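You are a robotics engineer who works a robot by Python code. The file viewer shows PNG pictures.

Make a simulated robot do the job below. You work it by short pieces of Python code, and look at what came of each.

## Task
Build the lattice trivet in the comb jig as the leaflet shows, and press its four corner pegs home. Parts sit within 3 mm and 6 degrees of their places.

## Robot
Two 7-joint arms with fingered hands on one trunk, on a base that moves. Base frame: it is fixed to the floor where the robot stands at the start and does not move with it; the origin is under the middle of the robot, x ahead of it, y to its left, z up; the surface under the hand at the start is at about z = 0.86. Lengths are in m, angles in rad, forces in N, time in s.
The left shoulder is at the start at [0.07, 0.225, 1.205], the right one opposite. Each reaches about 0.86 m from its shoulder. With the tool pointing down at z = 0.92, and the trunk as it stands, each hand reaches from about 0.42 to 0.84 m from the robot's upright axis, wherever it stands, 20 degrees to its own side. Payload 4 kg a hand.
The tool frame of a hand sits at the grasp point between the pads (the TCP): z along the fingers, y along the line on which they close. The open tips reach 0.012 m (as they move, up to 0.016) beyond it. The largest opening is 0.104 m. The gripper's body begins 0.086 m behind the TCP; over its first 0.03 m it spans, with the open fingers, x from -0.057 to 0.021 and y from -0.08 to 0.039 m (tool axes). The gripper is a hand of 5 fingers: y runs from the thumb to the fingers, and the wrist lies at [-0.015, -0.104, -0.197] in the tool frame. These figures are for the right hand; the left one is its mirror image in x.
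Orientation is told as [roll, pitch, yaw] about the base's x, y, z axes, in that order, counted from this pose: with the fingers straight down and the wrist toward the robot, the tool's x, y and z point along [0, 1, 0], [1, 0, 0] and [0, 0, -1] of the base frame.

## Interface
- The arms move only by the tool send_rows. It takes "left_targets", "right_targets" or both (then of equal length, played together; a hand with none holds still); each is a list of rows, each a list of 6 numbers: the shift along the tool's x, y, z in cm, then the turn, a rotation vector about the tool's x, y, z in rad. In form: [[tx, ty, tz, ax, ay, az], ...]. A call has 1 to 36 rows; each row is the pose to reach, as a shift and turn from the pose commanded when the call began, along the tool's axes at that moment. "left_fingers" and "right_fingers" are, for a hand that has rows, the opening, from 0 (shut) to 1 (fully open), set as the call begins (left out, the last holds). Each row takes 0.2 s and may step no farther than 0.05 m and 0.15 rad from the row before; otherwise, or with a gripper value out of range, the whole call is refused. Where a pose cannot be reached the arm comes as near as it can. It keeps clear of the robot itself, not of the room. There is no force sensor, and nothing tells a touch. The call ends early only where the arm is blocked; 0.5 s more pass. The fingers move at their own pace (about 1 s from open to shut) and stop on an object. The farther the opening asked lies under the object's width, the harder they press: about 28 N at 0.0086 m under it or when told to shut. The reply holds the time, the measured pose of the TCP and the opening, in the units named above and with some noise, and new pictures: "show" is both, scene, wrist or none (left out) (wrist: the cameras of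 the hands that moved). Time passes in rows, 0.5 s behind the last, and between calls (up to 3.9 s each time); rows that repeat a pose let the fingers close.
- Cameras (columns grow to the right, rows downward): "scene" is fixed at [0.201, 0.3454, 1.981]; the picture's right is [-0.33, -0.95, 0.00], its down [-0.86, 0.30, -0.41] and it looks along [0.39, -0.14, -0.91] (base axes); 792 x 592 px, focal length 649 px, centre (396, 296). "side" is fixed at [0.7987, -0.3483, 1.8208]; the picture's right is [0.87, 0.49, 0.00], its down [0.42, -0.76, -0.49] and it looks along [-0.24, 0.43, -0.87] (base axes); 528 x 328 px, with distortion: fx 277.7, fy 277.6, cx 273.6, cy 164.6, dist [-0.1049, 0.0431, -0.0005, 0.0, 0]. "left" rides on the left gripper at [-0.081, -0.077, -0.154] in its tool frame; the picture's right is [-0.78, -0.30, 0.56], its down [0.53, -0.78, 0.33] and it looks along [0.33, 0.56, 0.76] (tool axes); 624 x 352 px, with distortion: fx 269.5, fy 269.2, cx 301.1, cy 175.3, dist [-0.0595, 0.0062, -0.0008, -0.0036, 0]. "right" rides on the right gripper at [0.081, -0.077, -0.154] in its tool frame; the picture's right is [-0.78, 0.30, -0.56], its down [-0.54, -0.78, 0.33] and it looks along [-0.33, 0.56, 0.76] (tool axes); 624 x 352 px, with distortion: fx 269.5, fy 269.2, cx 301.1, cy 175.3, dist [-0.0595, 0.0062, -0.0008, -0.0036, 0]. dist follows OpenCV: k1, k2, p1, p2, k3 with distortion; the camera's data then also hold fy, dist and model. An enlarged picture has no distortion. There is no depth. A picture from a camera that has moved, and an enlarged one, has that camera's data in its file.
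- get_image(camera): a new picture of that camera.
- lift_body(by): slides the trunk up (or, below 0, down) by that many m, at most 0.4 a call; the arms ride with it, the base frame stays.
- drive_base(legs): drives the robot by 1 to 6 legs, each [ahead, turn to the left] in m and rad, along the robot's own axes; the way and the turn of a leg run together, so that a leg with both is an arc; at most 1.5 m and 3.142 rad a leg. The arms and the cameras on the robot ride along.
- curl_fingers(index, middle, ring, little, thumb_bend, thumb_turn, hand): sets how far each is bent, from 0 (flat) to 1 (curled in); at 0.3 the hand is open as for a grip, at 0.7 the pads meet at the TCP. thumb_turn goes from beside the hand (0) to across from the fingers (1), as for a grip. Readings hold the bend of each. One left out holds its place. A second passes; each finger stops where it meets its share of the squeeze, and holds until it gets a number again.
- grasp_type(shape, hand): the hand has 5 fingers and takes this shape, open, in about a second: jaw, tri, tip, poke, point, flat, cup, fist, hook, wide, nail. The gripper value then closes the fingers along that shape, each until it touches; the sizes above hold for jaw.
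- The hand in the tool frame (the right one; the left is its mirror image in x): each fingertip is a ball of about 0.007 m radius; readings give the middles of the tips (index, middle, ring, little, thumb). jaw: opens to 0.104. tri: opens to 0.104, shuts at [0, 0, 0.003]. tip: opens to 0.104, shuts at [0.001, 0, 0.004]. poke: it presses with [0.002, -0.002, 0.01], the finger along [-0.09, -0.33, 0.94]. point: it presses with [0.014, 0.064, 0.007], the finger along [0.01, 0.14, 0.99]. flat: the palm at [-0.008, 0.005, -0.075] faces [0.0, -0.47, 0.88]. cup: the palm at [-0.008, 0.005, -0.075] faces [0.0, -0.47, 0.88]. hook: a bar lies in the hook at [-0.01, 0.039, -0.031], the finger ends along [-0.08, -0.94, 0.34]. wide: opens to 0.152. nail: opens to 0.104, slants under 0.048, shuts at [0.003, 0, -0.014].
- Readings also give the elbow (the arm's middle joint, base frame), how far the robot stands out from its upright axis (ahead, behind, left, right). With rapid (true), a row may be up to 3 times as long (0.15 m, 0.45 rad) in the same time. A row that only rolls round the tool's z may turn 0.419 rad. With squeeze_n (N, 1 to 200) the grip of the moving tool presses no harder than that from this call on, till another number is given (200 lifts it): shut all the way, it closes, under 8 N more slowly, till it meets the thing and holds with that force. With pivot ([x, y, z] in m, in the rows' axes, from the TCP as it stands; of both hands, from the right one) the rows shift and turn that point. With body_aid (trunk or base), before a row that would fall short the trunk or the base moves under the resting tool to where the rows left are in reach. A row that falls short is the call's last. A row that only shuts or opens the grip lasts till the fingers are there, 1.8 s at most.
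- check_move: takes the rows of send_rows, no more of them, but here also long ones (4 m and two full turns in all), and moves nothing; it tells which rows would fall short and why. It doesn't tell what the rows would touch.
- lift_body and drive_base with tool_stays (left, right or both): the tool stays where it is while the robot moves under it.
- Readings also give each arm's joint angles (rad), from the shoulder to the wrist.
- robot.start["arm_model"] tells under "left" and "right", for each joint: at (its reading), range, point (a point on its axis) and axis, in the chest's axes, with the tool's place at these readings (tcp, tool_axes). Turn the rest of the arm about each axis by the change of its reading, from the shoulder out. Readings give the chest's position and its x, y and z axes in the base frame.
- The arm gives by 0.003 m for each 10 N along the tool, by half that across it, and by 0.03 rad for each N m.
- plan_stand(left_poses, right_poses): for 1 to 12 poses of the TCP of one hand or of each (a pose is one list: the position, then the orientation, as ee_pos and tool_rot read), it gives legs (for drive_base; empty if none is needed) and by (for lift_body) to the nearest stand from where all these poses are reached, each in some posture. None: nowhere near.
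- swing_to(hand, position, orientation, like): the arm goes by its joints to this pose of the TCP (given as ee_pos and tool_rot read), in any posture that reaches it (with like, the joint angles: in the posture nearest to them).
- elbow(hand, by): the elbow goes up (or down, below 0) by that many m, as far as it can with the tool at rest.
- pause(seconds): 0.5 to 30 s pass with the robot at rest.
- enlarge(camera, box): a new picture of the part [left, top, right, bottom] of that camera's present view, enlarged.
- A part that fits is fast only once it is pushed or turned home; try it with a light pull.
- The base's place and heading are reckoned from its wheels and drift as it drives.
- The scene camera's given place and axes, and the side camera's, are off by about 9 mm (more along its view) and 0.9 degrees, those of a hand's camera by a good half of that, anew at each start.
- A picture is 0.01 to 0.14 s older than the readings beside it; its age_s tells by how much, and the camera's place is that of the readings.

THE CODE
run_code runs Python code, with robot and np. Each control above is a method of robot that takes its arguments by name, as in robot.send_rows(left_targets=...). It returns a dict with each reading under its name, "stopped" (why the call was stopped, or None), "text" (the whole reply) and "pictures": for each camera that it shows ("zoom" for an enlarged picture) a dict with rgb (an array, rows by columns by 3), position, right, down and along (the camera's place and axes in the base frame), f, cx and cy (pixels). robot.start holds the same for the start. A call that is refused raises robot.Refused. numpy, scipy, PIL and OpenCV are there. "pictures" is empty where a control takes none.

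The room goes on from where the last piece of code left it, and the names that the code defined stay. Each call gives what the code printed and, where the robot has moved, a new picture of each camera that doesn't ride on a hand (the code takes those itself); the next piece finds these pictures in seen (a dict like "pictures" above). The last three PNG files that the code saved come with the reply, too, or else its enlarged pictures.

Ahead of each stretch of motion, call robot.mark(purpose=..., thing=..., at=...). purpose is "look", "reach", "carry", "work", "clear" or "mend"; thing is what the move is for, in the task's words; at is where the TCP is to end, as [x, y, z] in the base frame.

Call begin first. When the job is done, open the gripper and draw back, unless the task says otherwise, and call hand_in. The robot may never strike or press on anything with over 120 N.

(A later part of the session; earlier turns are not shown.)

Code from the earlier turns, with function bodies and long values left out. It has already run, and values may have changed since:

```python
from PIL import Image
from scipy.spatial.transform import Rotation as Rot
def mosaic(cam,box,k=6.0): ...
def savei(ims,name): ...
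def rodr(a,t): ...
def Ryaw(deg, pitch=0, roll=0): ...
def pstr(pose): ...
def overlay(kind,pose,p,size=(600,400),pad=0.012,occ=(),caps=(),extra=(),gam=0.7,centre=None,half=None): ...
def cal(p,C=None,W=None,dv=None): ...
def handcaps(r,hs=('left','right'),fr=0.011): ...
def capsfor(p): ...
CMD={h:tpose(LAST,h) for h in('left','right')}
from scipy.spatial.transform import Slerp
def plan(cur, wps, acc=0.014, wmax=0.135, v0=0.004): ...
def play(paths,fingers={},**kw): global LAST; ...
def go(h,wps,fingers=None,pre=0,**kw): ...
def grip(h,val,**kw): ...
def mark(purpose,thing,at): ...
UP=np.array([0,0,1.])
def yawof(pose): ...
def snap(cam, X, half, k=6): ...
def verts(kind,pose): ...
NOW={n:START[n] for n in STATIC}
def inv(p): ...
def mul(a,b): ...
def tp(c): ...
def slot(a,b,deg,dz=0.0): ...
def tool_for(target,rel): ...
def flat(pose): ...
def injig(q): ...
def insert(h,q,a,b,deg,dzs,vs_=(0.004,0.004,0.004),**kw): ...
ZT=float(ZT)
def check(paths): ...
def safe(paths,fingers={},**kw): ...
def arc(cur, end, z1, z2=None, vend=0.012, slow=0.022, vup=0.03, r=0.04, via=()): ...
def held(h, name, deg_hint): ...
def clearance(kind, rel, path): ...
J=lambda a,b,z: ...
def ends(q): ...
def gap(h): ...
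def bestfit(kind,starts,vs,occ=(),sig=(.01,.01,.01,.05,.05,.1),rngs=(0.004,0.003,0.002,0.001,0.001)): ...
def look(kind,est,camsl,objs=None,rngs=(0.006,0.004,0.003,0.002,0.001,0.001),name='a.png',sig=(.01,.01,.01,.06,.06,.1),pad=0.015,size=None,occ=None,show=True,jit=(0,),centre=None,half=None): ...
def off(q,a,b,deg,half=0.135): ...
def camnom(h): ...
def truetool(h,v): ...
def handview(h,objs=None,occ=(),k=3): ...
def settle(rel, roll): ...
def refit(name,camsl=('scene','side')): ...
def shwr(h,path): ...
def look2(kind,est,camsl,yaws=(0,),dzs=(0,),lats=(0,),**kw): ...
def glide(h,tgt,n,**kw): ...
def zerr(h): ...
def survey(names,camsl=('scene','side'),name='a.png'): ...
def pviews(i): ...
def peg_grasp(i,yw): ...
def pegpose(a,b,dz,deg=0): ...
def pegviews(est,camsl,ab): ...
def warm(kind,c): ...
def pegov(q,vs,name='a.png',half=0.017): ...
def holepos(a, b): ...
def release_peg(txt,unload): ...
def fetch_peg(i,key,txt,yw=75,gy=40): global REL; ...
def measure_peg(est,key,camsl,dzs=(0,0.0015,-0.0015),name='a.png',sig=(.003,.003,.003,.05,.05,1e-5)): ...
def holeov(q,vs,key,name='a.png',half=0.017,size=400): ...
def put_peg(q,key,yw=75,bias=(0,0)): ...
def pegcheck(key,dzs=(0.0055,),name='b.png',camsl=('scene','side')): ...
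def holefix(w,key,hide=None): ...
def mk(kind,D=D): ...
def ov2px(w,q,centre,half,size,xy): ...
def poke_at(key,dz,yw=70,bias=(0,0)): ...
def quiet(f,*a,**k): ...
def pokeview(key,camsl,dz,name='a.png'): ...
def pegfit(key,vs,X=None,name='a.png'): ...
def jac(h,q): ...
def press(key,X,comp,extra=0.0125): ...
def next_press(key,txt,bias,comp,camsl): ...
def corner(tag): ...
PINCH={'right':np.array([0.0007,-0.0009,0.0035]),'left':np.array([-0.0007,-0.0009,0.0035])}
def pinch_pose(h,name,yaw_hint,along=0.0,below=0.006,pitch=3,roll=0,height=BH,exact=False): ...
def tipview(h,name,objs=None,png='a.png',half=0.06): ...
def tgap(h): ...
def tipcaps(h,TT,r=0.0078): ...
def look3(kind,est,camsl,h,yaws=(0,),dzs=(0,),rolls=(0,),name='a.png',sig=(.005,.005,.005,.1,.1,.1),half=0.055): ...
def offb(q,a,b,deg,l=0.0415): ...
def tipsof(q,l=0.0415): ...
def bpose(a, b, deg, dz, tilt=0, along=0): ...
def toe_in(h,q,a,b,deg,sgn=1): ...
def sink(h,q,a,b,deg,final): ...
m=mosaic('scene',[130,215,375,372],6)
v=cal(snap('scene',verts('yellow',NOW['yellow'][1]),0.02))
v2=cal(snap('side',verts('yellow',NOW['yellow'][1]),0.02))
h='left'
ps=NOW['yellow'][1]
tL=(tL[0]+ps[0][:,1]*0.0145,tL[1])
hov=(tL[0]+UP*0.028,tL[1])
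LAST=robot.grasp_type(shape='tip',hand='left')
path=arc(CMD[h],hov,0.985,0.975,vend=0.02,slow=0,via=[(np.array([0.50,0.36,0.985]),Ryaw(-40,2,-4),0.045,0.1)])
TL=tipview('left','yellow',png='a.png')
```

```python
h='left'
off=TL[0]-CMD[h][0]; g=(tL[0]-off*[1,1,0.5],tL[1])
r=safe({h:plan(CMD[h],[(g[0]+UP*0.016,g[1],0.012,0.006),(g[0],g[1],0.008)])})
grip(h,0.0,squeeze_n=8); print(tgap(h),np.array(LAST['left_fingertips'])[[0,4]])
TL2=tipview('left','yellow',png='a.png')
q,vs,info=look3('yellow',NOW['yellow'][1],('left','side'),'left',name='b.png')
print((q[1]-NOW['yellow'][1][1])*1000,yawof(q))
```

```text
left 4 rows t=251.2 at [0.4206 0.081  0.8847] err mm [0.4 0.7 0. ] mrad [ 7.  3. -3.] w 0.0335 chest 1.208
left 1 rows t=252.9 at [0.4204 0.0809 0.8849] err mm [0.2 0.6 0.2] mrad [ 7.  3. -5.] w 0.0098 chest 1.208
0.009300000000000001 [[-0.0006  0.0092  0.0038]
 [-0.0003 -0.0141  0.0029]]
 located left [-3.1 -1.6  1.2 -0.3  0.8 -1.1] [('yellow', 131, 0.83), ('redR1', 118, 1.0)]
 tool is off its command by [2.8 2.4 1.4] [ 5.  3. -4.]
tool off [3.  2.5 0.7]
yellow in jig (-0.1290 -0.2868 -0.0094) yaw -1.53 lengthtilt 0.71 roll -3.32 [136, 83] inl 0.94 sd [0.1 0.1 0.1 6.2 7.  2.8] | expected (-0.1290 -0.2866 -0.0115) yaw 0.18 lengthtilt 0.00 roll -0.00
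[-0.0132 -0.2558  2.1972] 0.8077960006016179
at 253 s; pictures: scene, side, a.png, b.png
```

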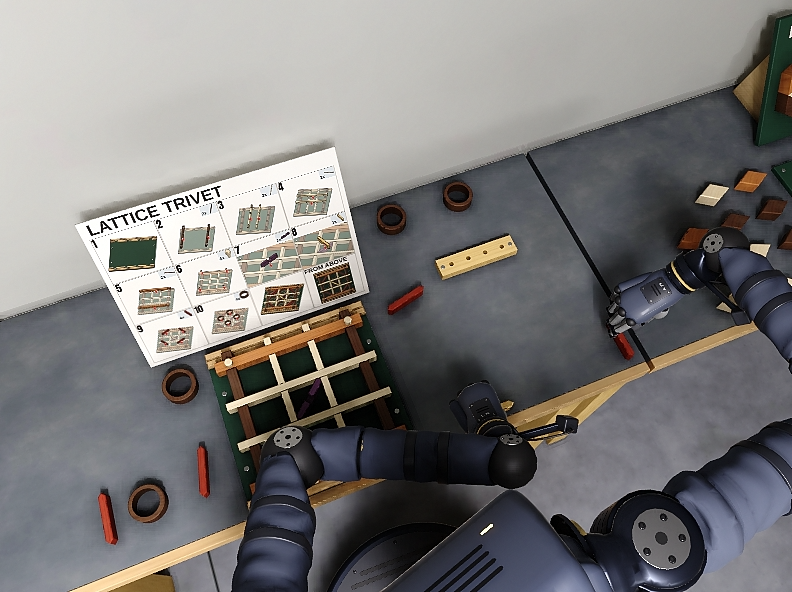

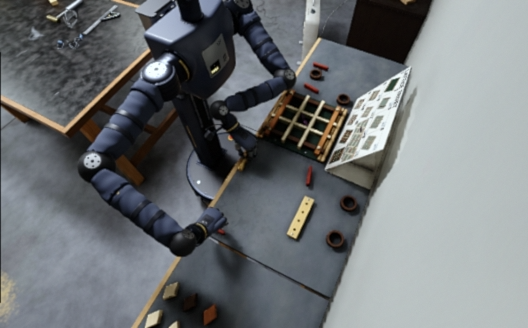

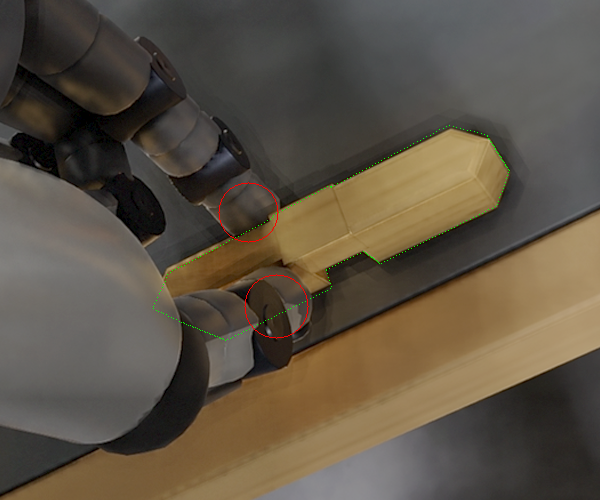

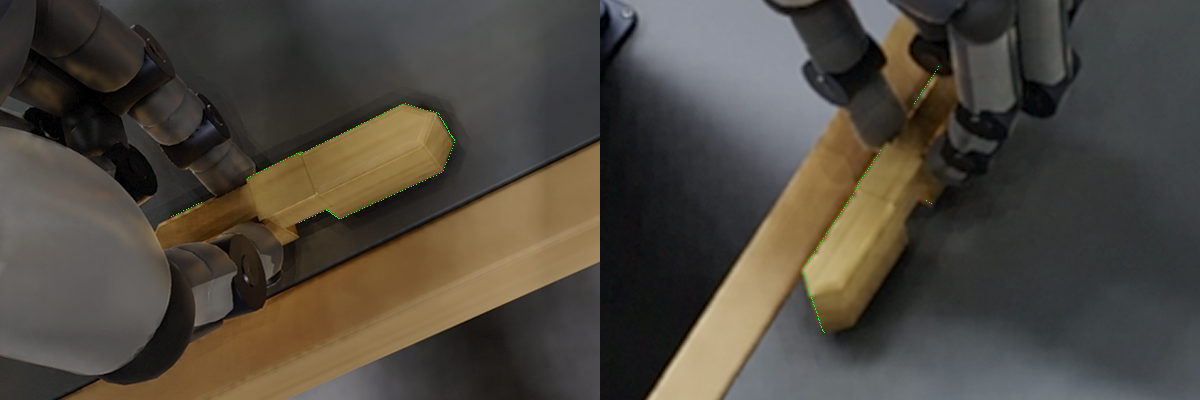

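```python
h='left'
OFFJ={'left':np.array([-0.001,-0.0015,0.002]),'right':np.array([0.0013,-0.0023,0.001])}
q0=(q[0],q[1]*[1,1,0]+UP*(ZT+0.0005)); NOW.pop('yellow')
relT=mul(inv(tp((CMD[h][0]+np.array([0.002,0.0025,0.0]),CMD[h][1]))),q0)
est=bpose(0,0,-45,0.034,4.8,0.002); t=tool_for(est,relT); t=(t[0]-OFFJ[h],t[1])
path=arc(CMD[h],t,0.965,0.96,vend=0.008,slow=0.01,vup=0.02)
print(len(path),shwr(h,path))
mark('carry','yellow brace',tool_for(bpose(0,0,-45,0.001),relT)[0])
r=safe({h:path})
q,vs,info=look3('yellow',est,('left','scene','side'),'left',yaws=(0,-3,3),rolls=(0,4,-4)); tipsof(q); print(tgap(h))
```

```text
15 (np.float64(0.315), np.float64(0.427))
left 15 rows t=256.4 at [0.5501 0.3708 0.9303] err mm [-1.5  0.   1.4] mrad [ 0.  4. -1.] w 0.0087 chest 1.206
tool off [-0.7  0.7  1.2]
yellow in jig (0.0020 0.0039 0.0307) yaw -45.87 lengthtilt 4.70 roll 2.59 [128, 100, 124] inl 0.90 sd [0.1 0.1 0.1 5.7 6.  3.1] | expected (0.0014 0.0014 0.0340) yaw -45.00 lengthtilt 4.80 roll 0.00
tips [[-27.7, -25.0, 28.5], [-28.3, -26.8, 48.6], [31.7, 32.6, 35.3], [31.1, 30.8, 55.4]]
0.006699999999999999
at 256 s; pictures: scene, side, a.png
```

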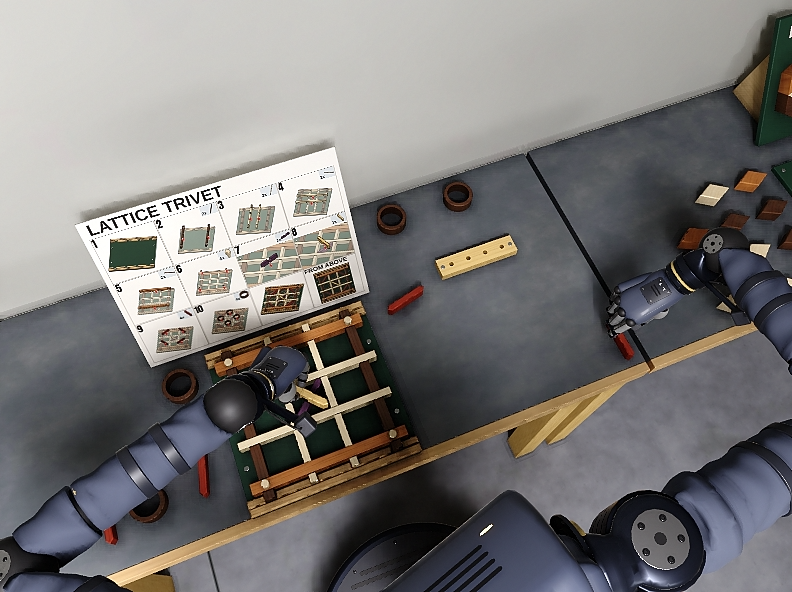

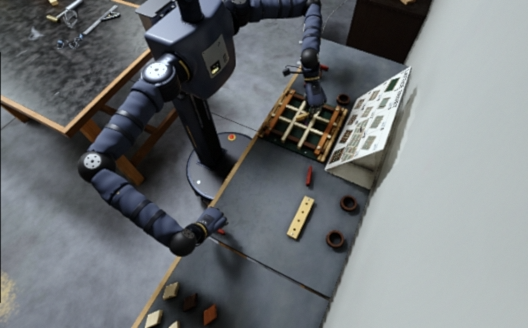

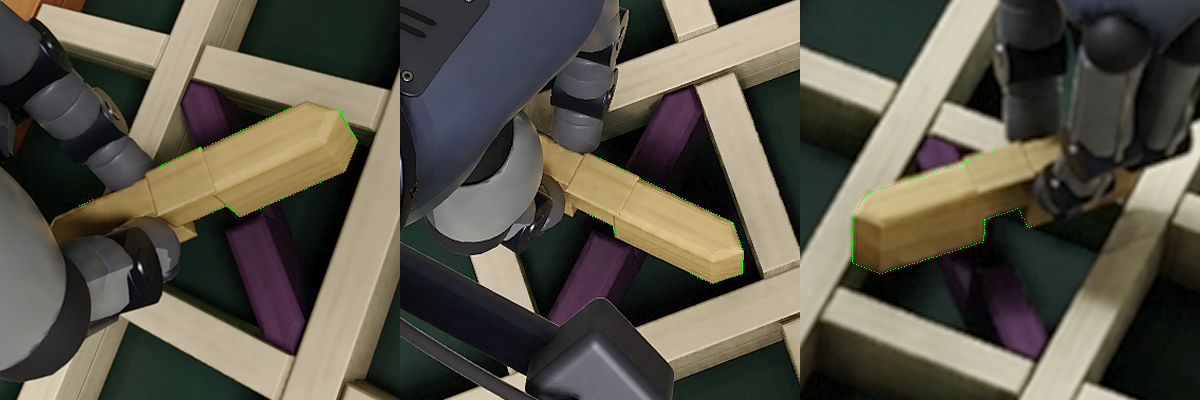

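```python
def toe_in(h,q,a,b,deg,sgn=1,last=0.0185):
    rel=mul(inv(tp(CMD[h])),q)
    seq=[(0.0290,4.8,0.0022),(0.0262,4.8,0.0020),(0.0238,4.6,0.0010),(0.0236,4.5,-0.0007),(0.0222,2.5,-0.0007),(0.0205,0.6,-0.0005),(last,0,-0.0002)]
    return play({h:[tool_for(bpose(a,b,deg,dz,tl*sgn,al*sgn),rel) for dz,tl,al in seq]})
h='left'
mark('carry','yellow brace',CMD[h][0]-UP*0.029)
r=toe_in(h,q,0,0,-45,1,0.0175); print(zerr(h),tgap(h))
q,vs,info=look3('yellow',bpose(0,0,-45,0.0175),('left','scene','side'),'left',dzs=(0,0.003),rolls=(0,3,-3)); tipsof(q)
```

```text
left 7 rows t=258.2 at [0.5492 0.369  0.9157] err mm [-0.8  0.2  1.1] mrad [3. 4. 0.] w 0.0081 chest 1.206
0.0010689179821096184 0.008100000000000001
tool off [-0.6  1.1  1.7]
yellow in jig (0.0005 0.0001 0.0189) yaw -43.65 lengthtilt 0.52 roll 0.11 [120, 121, 91] inl 0.85 sd [0.1 0.1 0.2 6.6 8.2 3.8] | expected (0.0000 0.0000 0.0175) yaw -45.00 lengthtilt 0.00 roll 0.00
tips [[-28.1, -29.9, 19.7], [-28.2, -30.1, 39.9], [29.2, 30.2, 20.5], [29.1, 30.0, 40.7]]
at 258 s; pictures: scene, side, a.png
```

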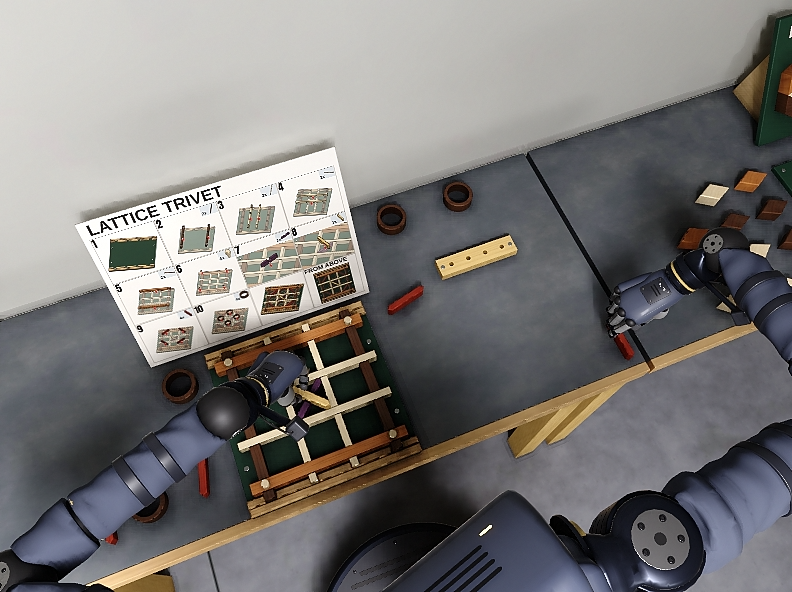

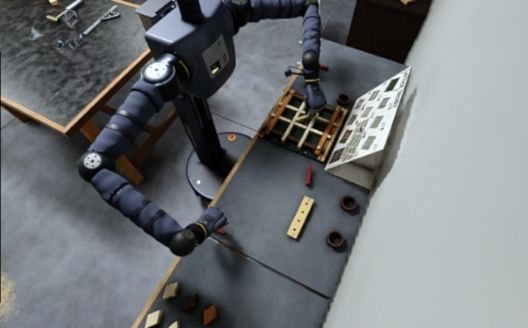

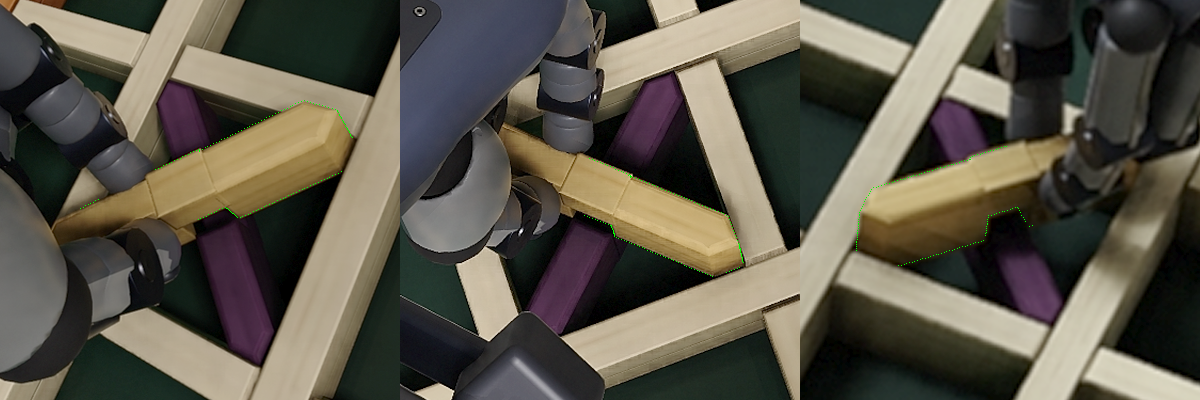

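```python
def blend(q1,q2,u=0.5):
    return (Slerp([0,1],Rot.from_matrix([q1[0],q2[0]]))(u).as_matrix(),q1[1]*(1-u)+q2[1]*u)
h='left'
qb=blend(q,bpose(0,0,-45,injig(q)[1][2]),0.4)
r=sink(h,qb,0,0,-45,0.0065); print(zerr(h),tgap(h))
q,vs,info=look3('yellow',bpose(0,0,-45,0.0065),('left','scene','side'),'left',dzs=(0,0.004),sig=(.003,.003,.005,.1,.1,.05)); tipsof(q)
```

```text
left 4 rows t=259.4 at [0.5495 0.3688 0.9026] err mm [-0.5  0.1  0.4] mrad [0. 5. 5.] w 0.0081 chest 1.206
0.00042262322914721207 0.008100000000000001
tool off [-0.9  1.   2.3]
yellow in jig (-0.0001 0.0000 0.0072) yaw -44.10 lengthtilt 0.81 roll 0.59 [93, 92, 54] inl 0.94 sd [0.1 0.1 0.2 6.8 7.8 3.6] | expected (0.0000 0.0000 0.0065) yaw -45.00 lengthtilt 0.00 roll 0.00
tips [[-29.0, -29.8, 7.8], [-29.0, -30.1, 28.0], [28.8, 29.8, 9.0], [28.7, 29.5, 29.2]]
at 259 s; pictures: scene, side, a.png
```

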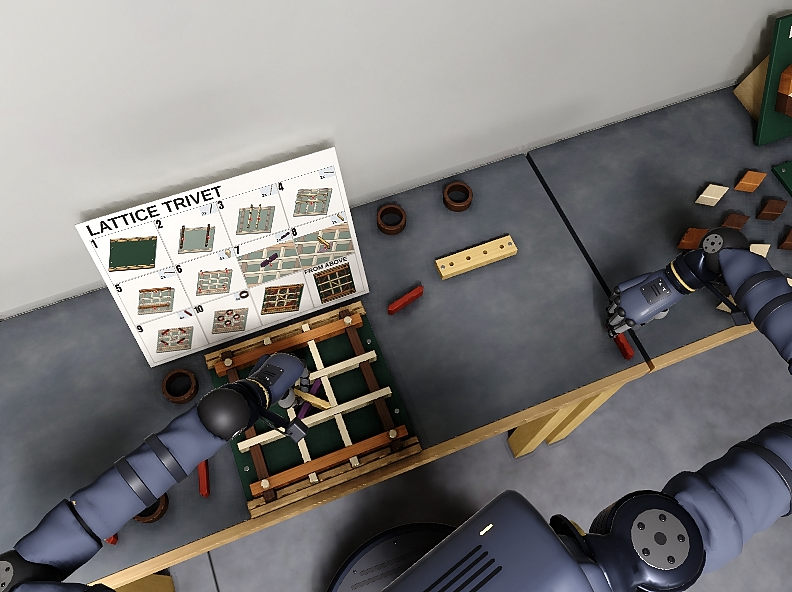

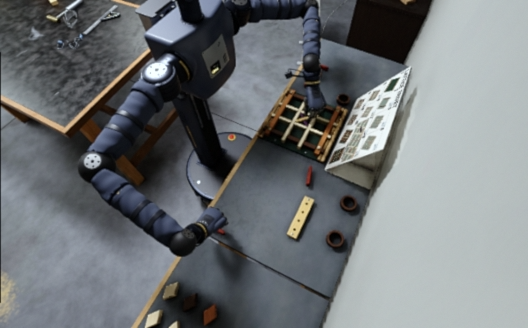

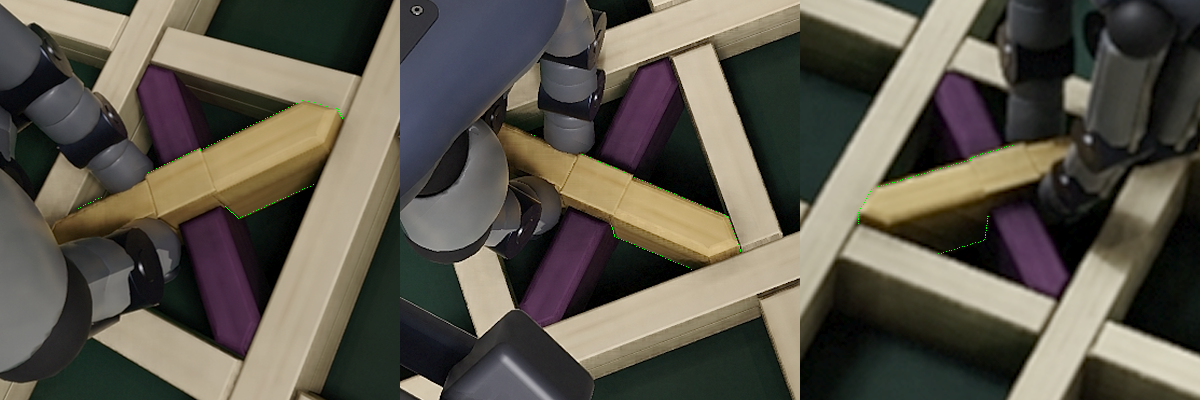

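```python
h='left'
r=go(h,[(CMD[h][0]-UP*0.0060,CMD[h][1],0.003)]); print(zerr(h),tgap(h))
q,vs,info=look3('yellow',bpose(0,0,-45,0.001),('left','scene','side'),'left',dzs=(0,0.003),sig=(.003,.003,.005,.1,.1,.05)); tipsof(q)
```

```text
left 2 rows t=260.1 at [0.5489 0.3704 0.8963] err mm [-1.1  1.7  0.1] mrad [0. 5. 5.] w 0.0081 chest 1.206
0.0001226232291472451 0.008100000000000001
tool off [-0.5  0.8  2. ]
yellow in jig (0.0002 -0.0003 0.0009) yaw -44.44 lengthtilt 0.78 roll 0.47 [75, 69, 51] inl 0.94 sd [0.2 0.1 0.1 7.6 8.2 4. ] | expected (0.0000 0.0000 0.0010) yaw -45.00 lengthtilt 0.00 roll 0.00
tips [[-28.9, -29.9, 1.5], [-29.0, -30.3, 21.7], [29.2, 29.3, 2.6], [29.1, 29.0, 22.8]]
at 260 s; pictures: scene, side, a.png
```

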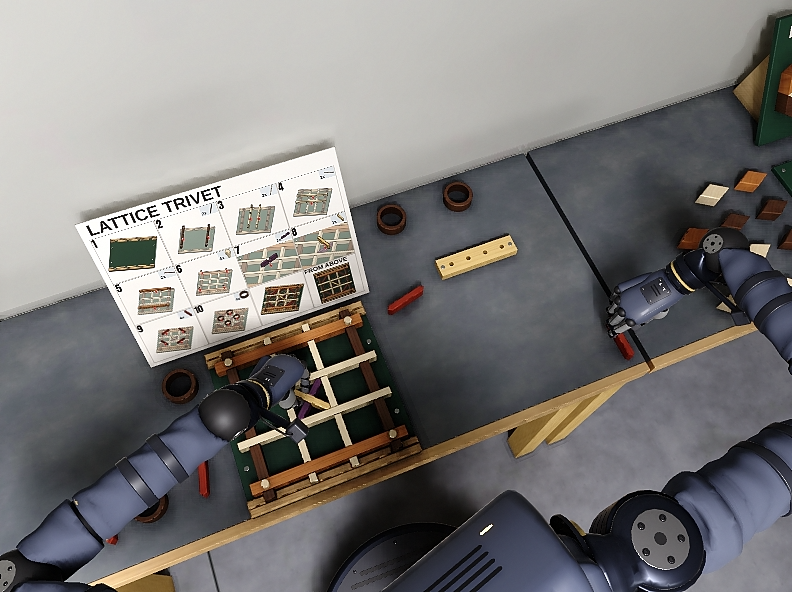

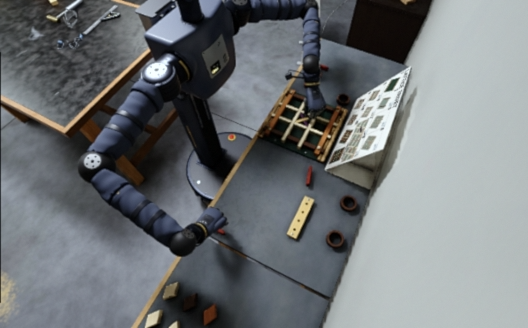

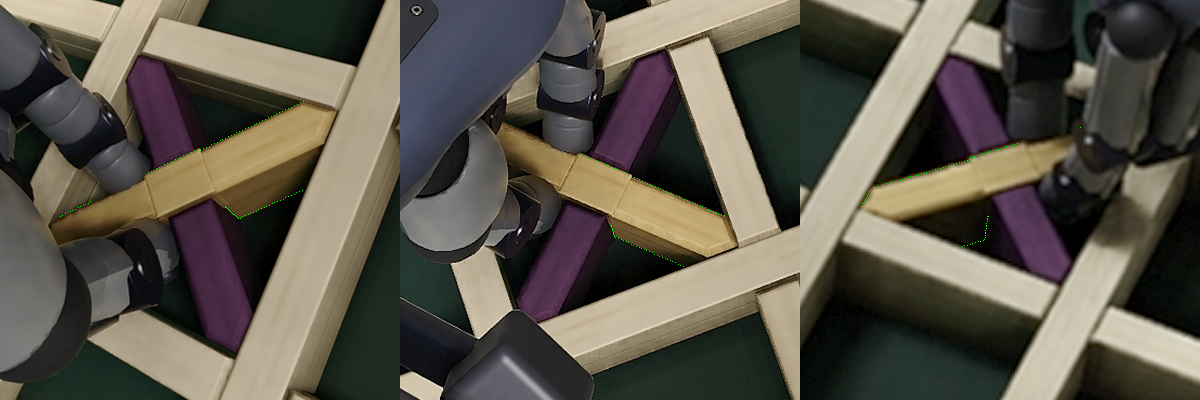

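```python
def armfit(h,name,png='a.png',shifts=(0,0.004,-0.004)):
    # the part's place as the arm itself reckons it (commanded frame), from the hand's camera alone
    kind,ps=NOW[name]; m=mosaic(h,[0,0,420,352] if h=='right' else [204,0,624,352],3); m['caps']=handcaps(LAST); v=cal(m); P,T=truetool(h,v)
    st_=[(ps[0],ps[1]+ps[0][:,0]*s+ps[0][:,1]*u) for s in shifts for u in shifts]
    q,info=bestfit(kind,st_,[v],sig=(.01,.01,.002,1e-3,1e-3,.1 if kind!='ring' else 1e-5),rngs=(0.005,0.003,0.002,0.001,0.001))
    rel=mul(inv((T,P)),q); qc=mul(tp(CMD[h]),rel)
    print(name,'vs NOW',((qc[1]-ps[1])*1000).round(1),'yaw',round(yawof(qc),2),round(yawof(ps),2),info['n'],'inl %.2f'%info['inl'],'cam tool off',((P-CMD[h][0])*1000).round(1))
    Image.fromarray(overlay(kind,q,v,(600,450),caps=capsfor(v),centre=q[1]+UP*0.01,half=0.06,gam=0.6)).save(png); return qc
qc=armfit('right','redR2')
```

```text
redR2 vs NOW [-4.2 -3.  -1.4] yaw 92.4 92.5 [86] inl 1.00 cam tool off [-0.2 -0.1  1. ]
at 260 s; pictures: a.png
```

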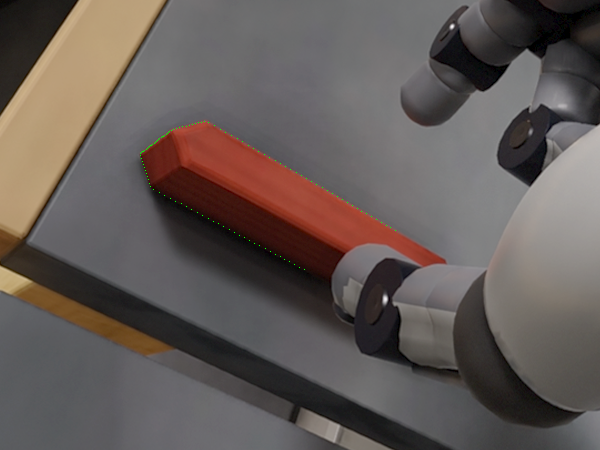

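```python
def pinch_at(h,ps,yaw_hint,below=0.006,pitch=3,roll=0,height=0.0226,along=0):
    yw=yawof(ps); yw=yw+180*round((yaw_hint-yw)/180); T=Ryaw(yw,pitch,roll)
    return (ps[1]+UP*(height-below)+Ryaw(yw)[:,0]*along-T@PINCH[h],T)
def orient(ps,deg_hint):
    return (ps[0]@rodr(UP,np.pi),ps[1]) if abs((yawof(ps)-deg_hint+180)%360-180)>90 else ps
qR=(qc[0],qc[1]*[1,1,0]+UP*(ZT-0.001))
g=pinch_at('right',qR,90)
mark('clear','yellow brace',CMD['left'][0]+UP*0.06)
grip('left',0.165); print(tgap('left')); NOW['yellow']=('yellow',slot(0,0,-45))
# left: up and over to the inner red brace; right: down to its red brace
tL=pinch_pose('left','redL1',-90,0,0.006,3,-10); hovL=(tL[0]+UP*0.028,tL[1])
pL=arc(CMD['left'],hovL,0.965,0.96,vend=0.02,slow=0,vup=0.022)
pR=plan(CMD['right'],[(g[0]+UP*0.016,g[1],0.008,0.006),(g[0],g[1],0.006)])
print(len(pL),len(pR),shwr('left',pL))
mark('reach','red brace',g[0])
r=safe({'left':pL,'right':pR})
play({'left':[CMD['left']],'right':[CMD['right']]},{'left':0.30,'right':0.0},squeeze_n=8); print(tgap('right'),tgap('left'))
vs=survey(['purple','yellow'],name='c.png')
qc2=armfit('right','redR2',shifts=(0,-0.004,0.004))
qL=armfit('left','redL1',png='b.png')
```

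```text
left 1 rows t=261.4 at [0.5486 0.3704 0.8964] err mm [-1.4  1.7  0.2] mrad [0. 5. 5.] w 0.0176 chest 1.206
0.0187
14 5 (np.float64(0.354), np.float64(0.446))
left 14 rows t=264.6 at [0.4826 0.5587 0.9129] err mm [-0.  0.  0.] mrad [-3.  5.  0.] w 0.0192 chest 1.205
right 14 rows t=264.6 at [ 0.4659 -0.2133  0.884 ] err mm [ 0.1 -0.1  0.2] mrad [-1. -0.  6.] w 0.0274 chest 1.205
left 1 rows t=266.1 at [0.4824 0.5589 0.9134] err mm [-0.2  0.2  0.5] mrad [-2.  2.  0.] w 0.0322 chest 1.205
right 1 rows t=266.1 at [ 0.4657 -0.2133  0.884 ] err mm [-0.1 -0.1  0.2] mrad [-1. -2.  6.] w 0.0055 chest 1.205
0.007600000000000001 0.0319
purple  (0.0002 -0.0006 0.0009) yaw 45.46 lengthtilt -0.84 roll -0.60 [121, 103] inl 0.81
yellow  (0.0001 -0.0006 0.0012) yaw -44.63 lengthtilt 0.06 roll 0.12 [166, 88] inl 0.89
redR2 vs NOW [-4.3 -4.2  1.8] yaw 97.53 92.5 [69] inl 1.00 cam tool off [ 0.1 -0.3  1. ]
redL1 vs NOW [ 0.3  1.3 -2.8] yaw 81.06 81.08 [74] inl 1.00 cam tool off [0.4 0.3 2.1]
at 266 s; pictures: scene, side, c.png, a.png, b.png
```

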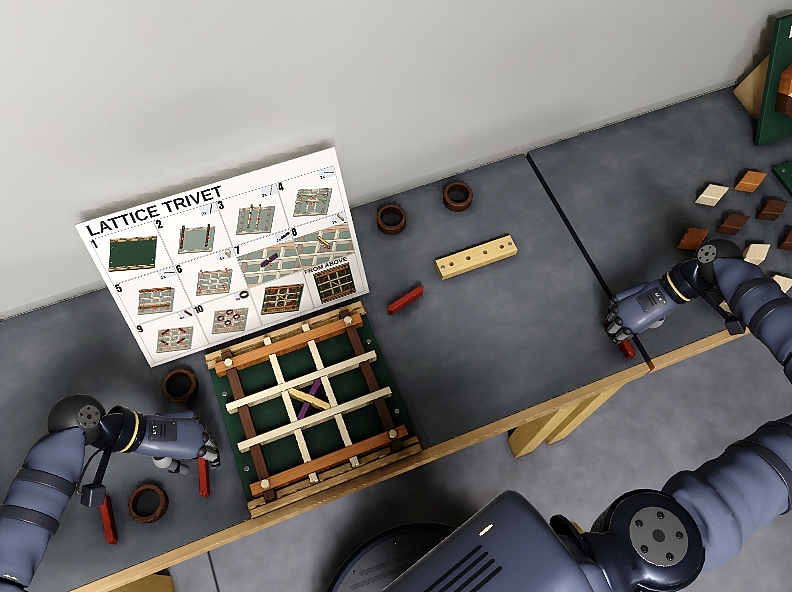

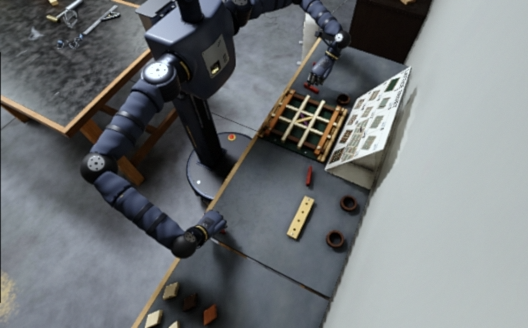

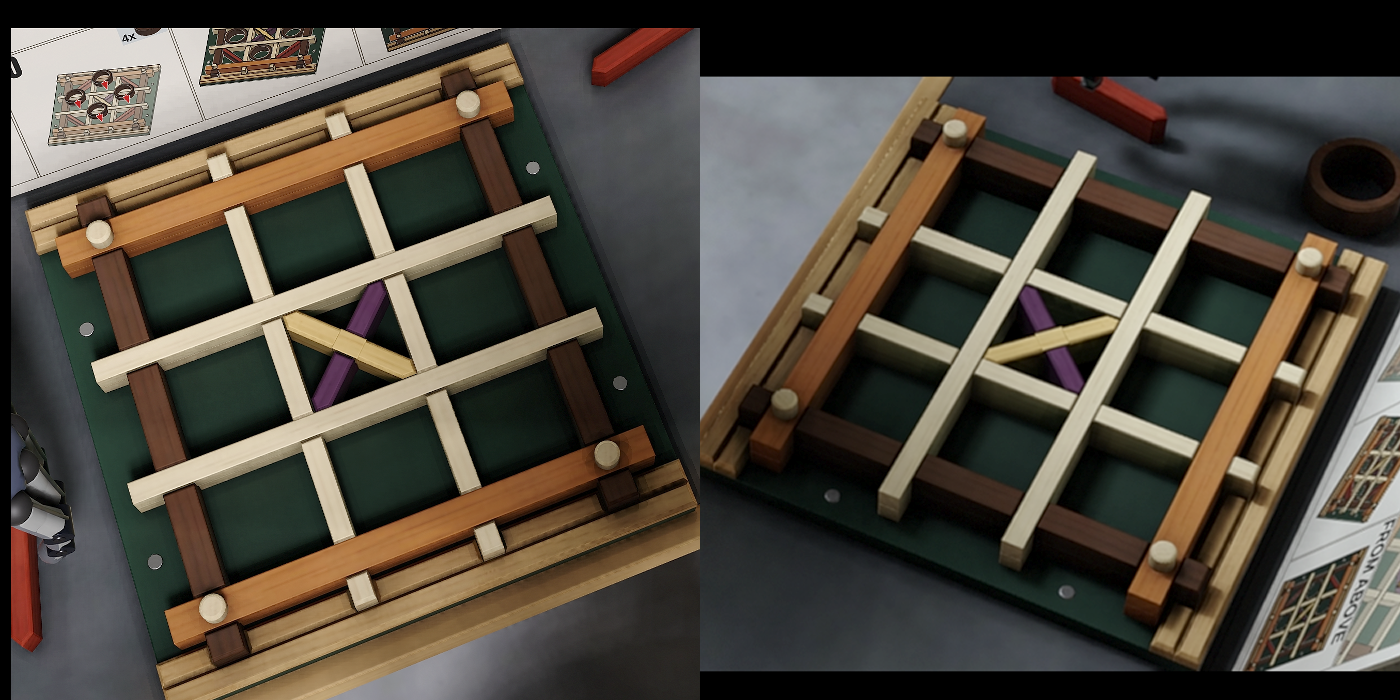

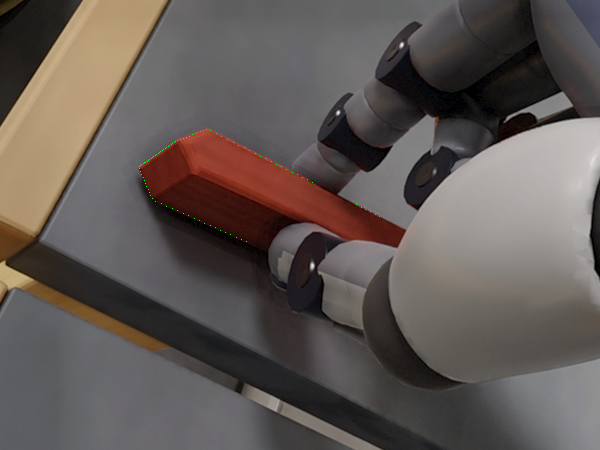

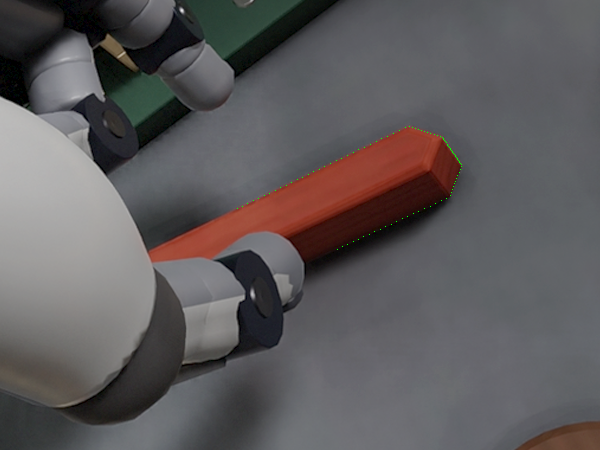

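```python
C0=0.07155
CELL={'NR':(-C0,-C0,45),'FL':(C0,C0,45),'NL':(-C0,C0,-45),'FR':(C0,-C0,-45)}
def hover_for(h,rel,key,sgn,dz=0.033):
    a,b,deg=CELL[key]; est=bpose(a,b,deg,dz,4.8*sgn,0.002*sgn); t=tool_for(est,rel); return est,(t[0]-OFFJ[h],t[1])
NOW.pop('redR2')
q0=orient((qc2[0],qc2[1]*[1,1,0]+UP*(ZT-0.0005)),90); relR=mul(inv(tp(CMD['right'])),q0)
est,t=hover_for('right',relR,'NR',1)
pR=arc(CMD['right'],t,0.96,0.96,vend=0.008,slow=0.01,vup=0.02)
qL0=(qL[0],qL[1]*[1,1,0]+UP*(ZT-0.0018)); gL=pinch_at('left',qL0,-90,roll=-10)
pL=plan(CMD['left'],[(gL[0]+UP*0.016,gL[1],0.008,0.006),(gL[0],gL[1],0.006)])
print(len(pR),shwr('right',pR),gL[0])
mark('carry','red brace',t[0]-UP*0.032)
r=safe({'right':pR,'left':pL})
q,vs,info=look3('red',est,('right','scene','side'),'right',yaws=(0,-3,3),rolls=(0,4,-4)); tipsof(q); print(tgap('right'))
```

```text
19 (np.float64(0.278), np.float64(0.513)) [0.4829 0.56   0.8829]
right 19 rows t=270.3 at [0.4697 0.2887 0.9279] err mm [-0.1  0.6 -0.1] mrad [-3. -1.  2.] w 0.0052 chest 1.209
left 19 rows t=270.3 at [0.4835 0.5609 0.8832] err mm [0.6 0.9 0.3] mrad [-2.  2.  1.] w 0.0322 chest 1.209
tool off [ 1.1 -0.7  0.3]
red in jig (-0.0732 -0.0684 0.0317) yaw 42.54 lengthtilt 7.12 roll 3.05 [64, 60, 65] inl 1.00 sd [0.2 0.2 0.2 9.  9.  3.3] | expected (-0.0730 -0.0701 0.0330) yaw 45.00 lengthtilt 4.80 roll 0.00
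tips [[-45.2, -98.8, 27.8], [-42.7, -100.0, 47.8], [-100.9, -38.2, 38.1], [-98.4, -39.3, 58.1]]
0.007299999999999999
at 270 s; pictures: scene, side, a.png
```

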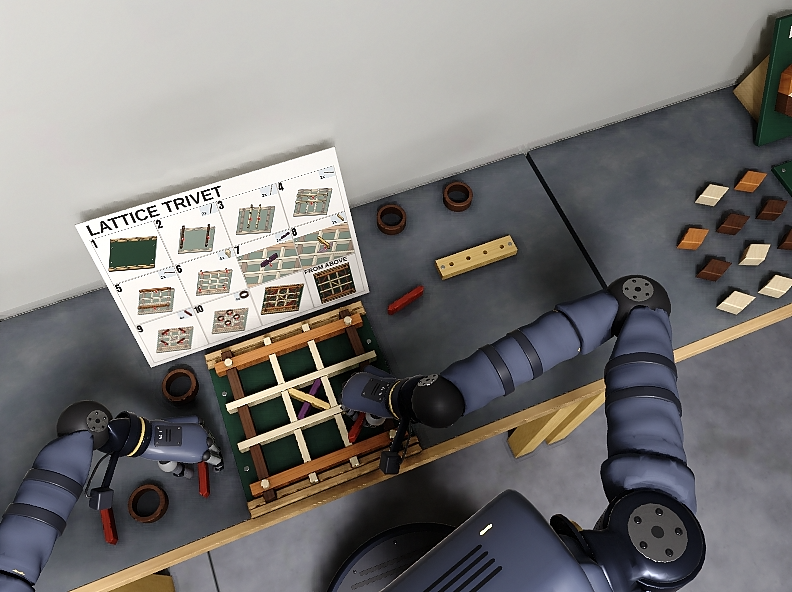

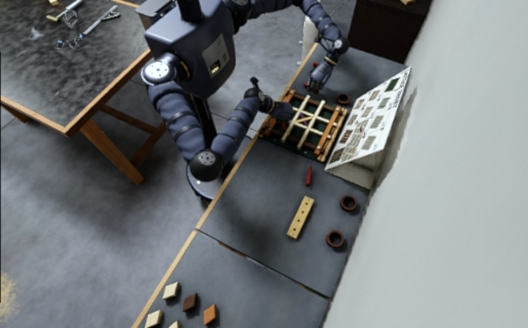

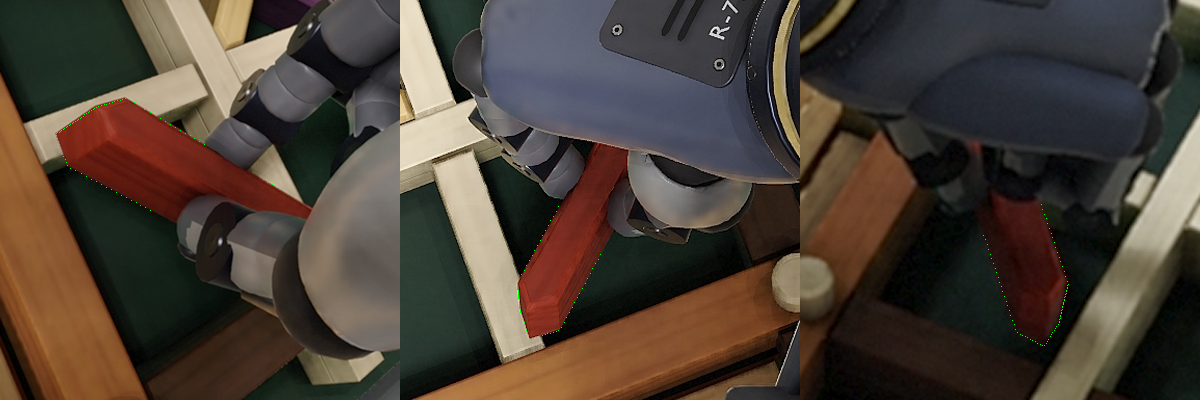

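```python
h='right'; a,b,deg=CELL['NR']
r=toe_in(h,q,a,b,deg,1,0.0175); print(zerr(h),tgap(h))
q,vs,info=look3('red',bpose(a,b,deg,0.0175),('right','scene','side'),h,dzs=(0,0.003),rolls=(0,3,-3)); tipsof(q)
```

```text
right 7 rows t=272.0 at [0.469  0.286  0.9134] err mm [-0.2  0.1 -0.4] mrad [-2.  1.  1.] w 0.0052 chest 1.209
-0.0004099901566003705 0.007299999999999999
tool off [ 1.5 -0.8  0.7]
red in jig (-0.0713 -0.0713 0.0180) yaw 45.21 lengthtilt 0.36 roll -0.44 [51, 37, 44] inl 0.94 sd [ 0.3  0.3  0.3 10.6 11.6  4.6] | expected (-0.0715 -0.0716 0.0175) yaw 45.00 lengthtilt 0.00 roll 0.00
tips [[-41.9, -100.6, 19.0], [-41.9, -100.8, 39.2], [-100.8, -42.1, 19.5], [-100.8, -42.3, 39.7]]
at 272 s; pictures: scene, side, a.png
```

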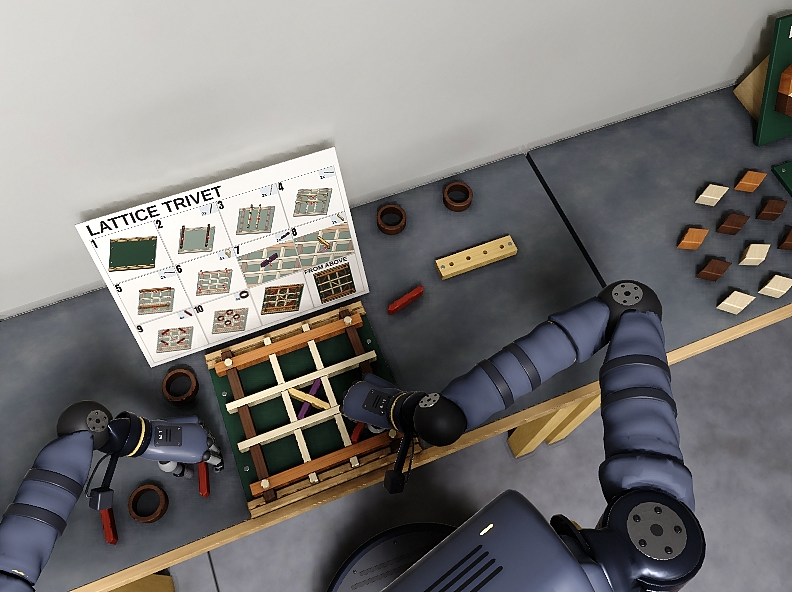

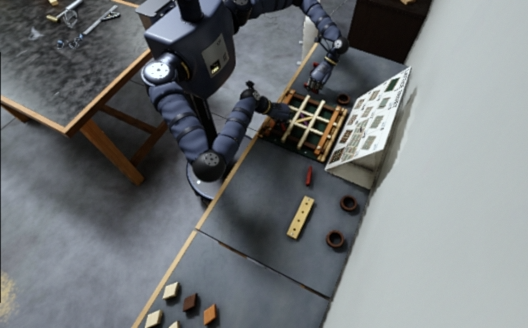

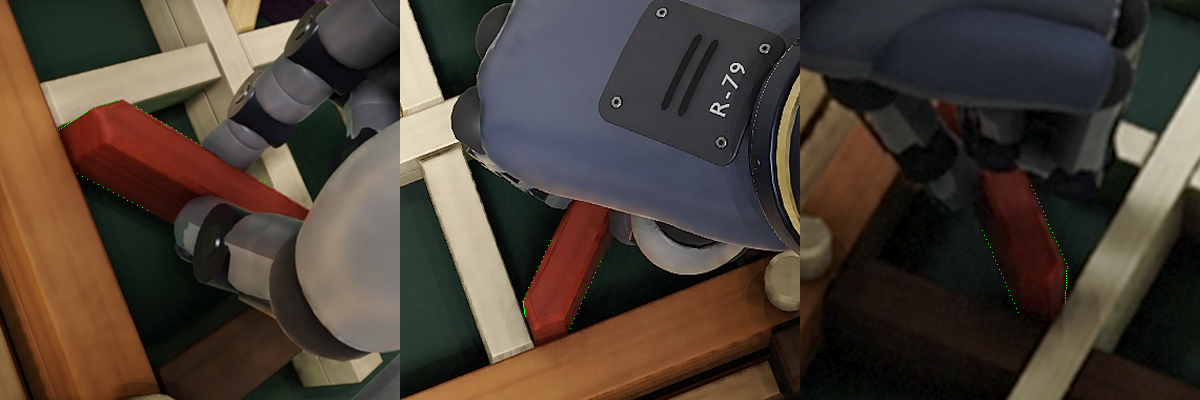

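```python
h='right'; a,b,deg=CELL['NR']
qb=blend(q,bpose(a,b,deg,injig(q)[1][2]),0.4)
r=sink(h,qb,a,b,deg,0.001); print(zerr(h),tgap(h))
q,vs,info=look3('red',bpose(a,b,deg,0.001),('right','scene','side'),h,dzs=(0,0.003),sig=(.003,.003,.005,.1,.1,.05)); tipsof(q)
NOW['redR1']=('red',refit('redR1'))
```

```text
right 5 rows t=273.5 at [0.468  0.2879 0.8971] err mm [-1.   2.   0.3] mrad [4. 3. 1.] w 0.0052 chest 1.206
0.000322498552954964 0.007299999999999999
tool off [ 1.8 -0.5  0.6]
red in jig (-0.0707 -0.0682 0.0009) yaw 45.30 lengthtilt 1.30 roll -6.84 [27, 17, 25] inl 0.84 sd [ 0.4  0.6  0.6 20.5 21.3  7. ] | expected (-0.0715 -0.0716 0.0010) yaw 45.00 lengthtilt 0.00 roll 0.00
tips [[-41.3, -97.5, 1.1], [-42.7, -99.6, 21.2], [-100.3, -39.2, 3.0], [-101.6, -41.2, 23.1]]
redR1 moved [-0.  -0.  -0.2] 0.06 [142, 142] 0.99
at 273 s; pictures: scene, side, a.png
```

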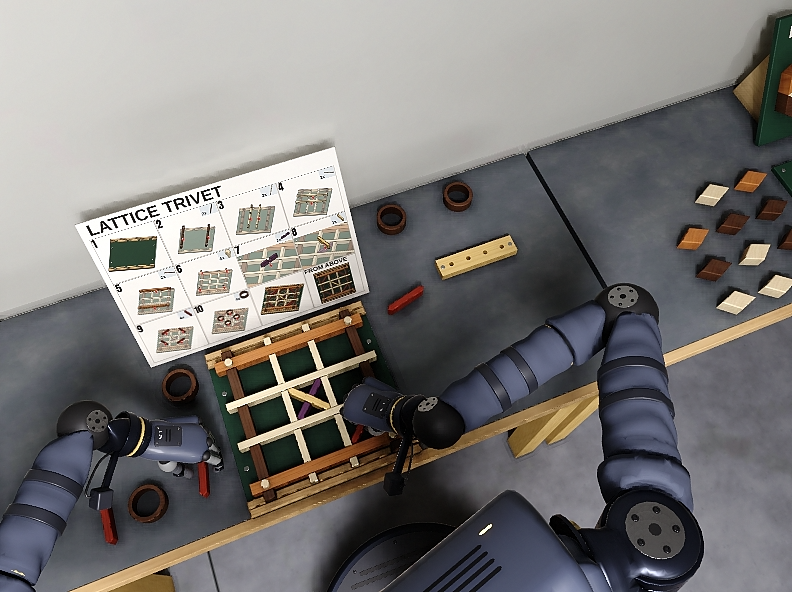

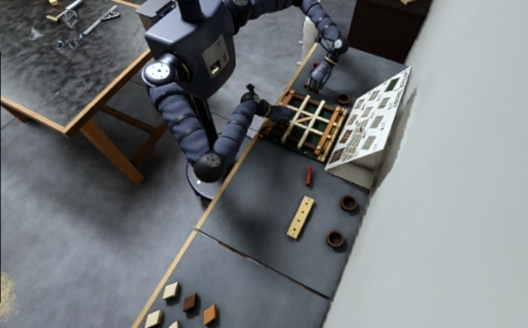

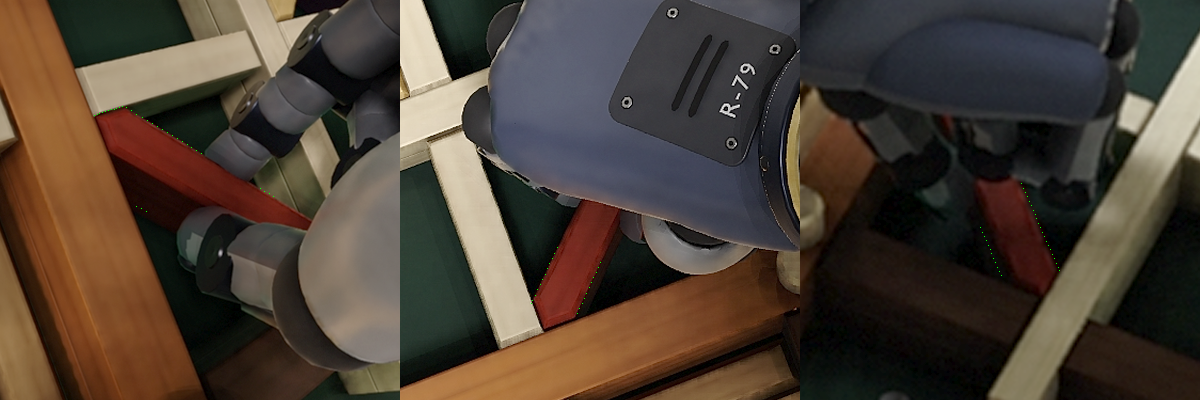

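```python
mark('clear','red brace',CMD['right'][0]+UP*0.06)
play({'left':[CMD['left']],'right':[CMD['right']]},{'left':0.0,'right':0.22},squeeze_n=8); print(tgap('right'),tgap('left'))
NOW['redNR']=('red',slot(*CELL['NR']))
qL2=armfit('left','redL1',png='b.png')
```

```text
left 1 rows t=275.0 at [0.4834 0.5609 0.8834] err mm [0.5 0.9 0.5] mrad [-2.  2.  1.] w 0.0076 chest 1.206
right 1 rows t=275.0 at [0.4683 0.2879 0.8972] err mm [-0.7  2.   0.4] mrad [2. 2. 3.] w 0.0200 chest 1.206
0.022699999999999998 0.009099999999999999
redL1 vs NOW [ 0.4  2.  -3.1] yaw 78.84 81.08 [68] inl 1.00 cam tool off [-0.9 -0.6  0.1]
at 275 s; pictures: scene, side, b.png
```

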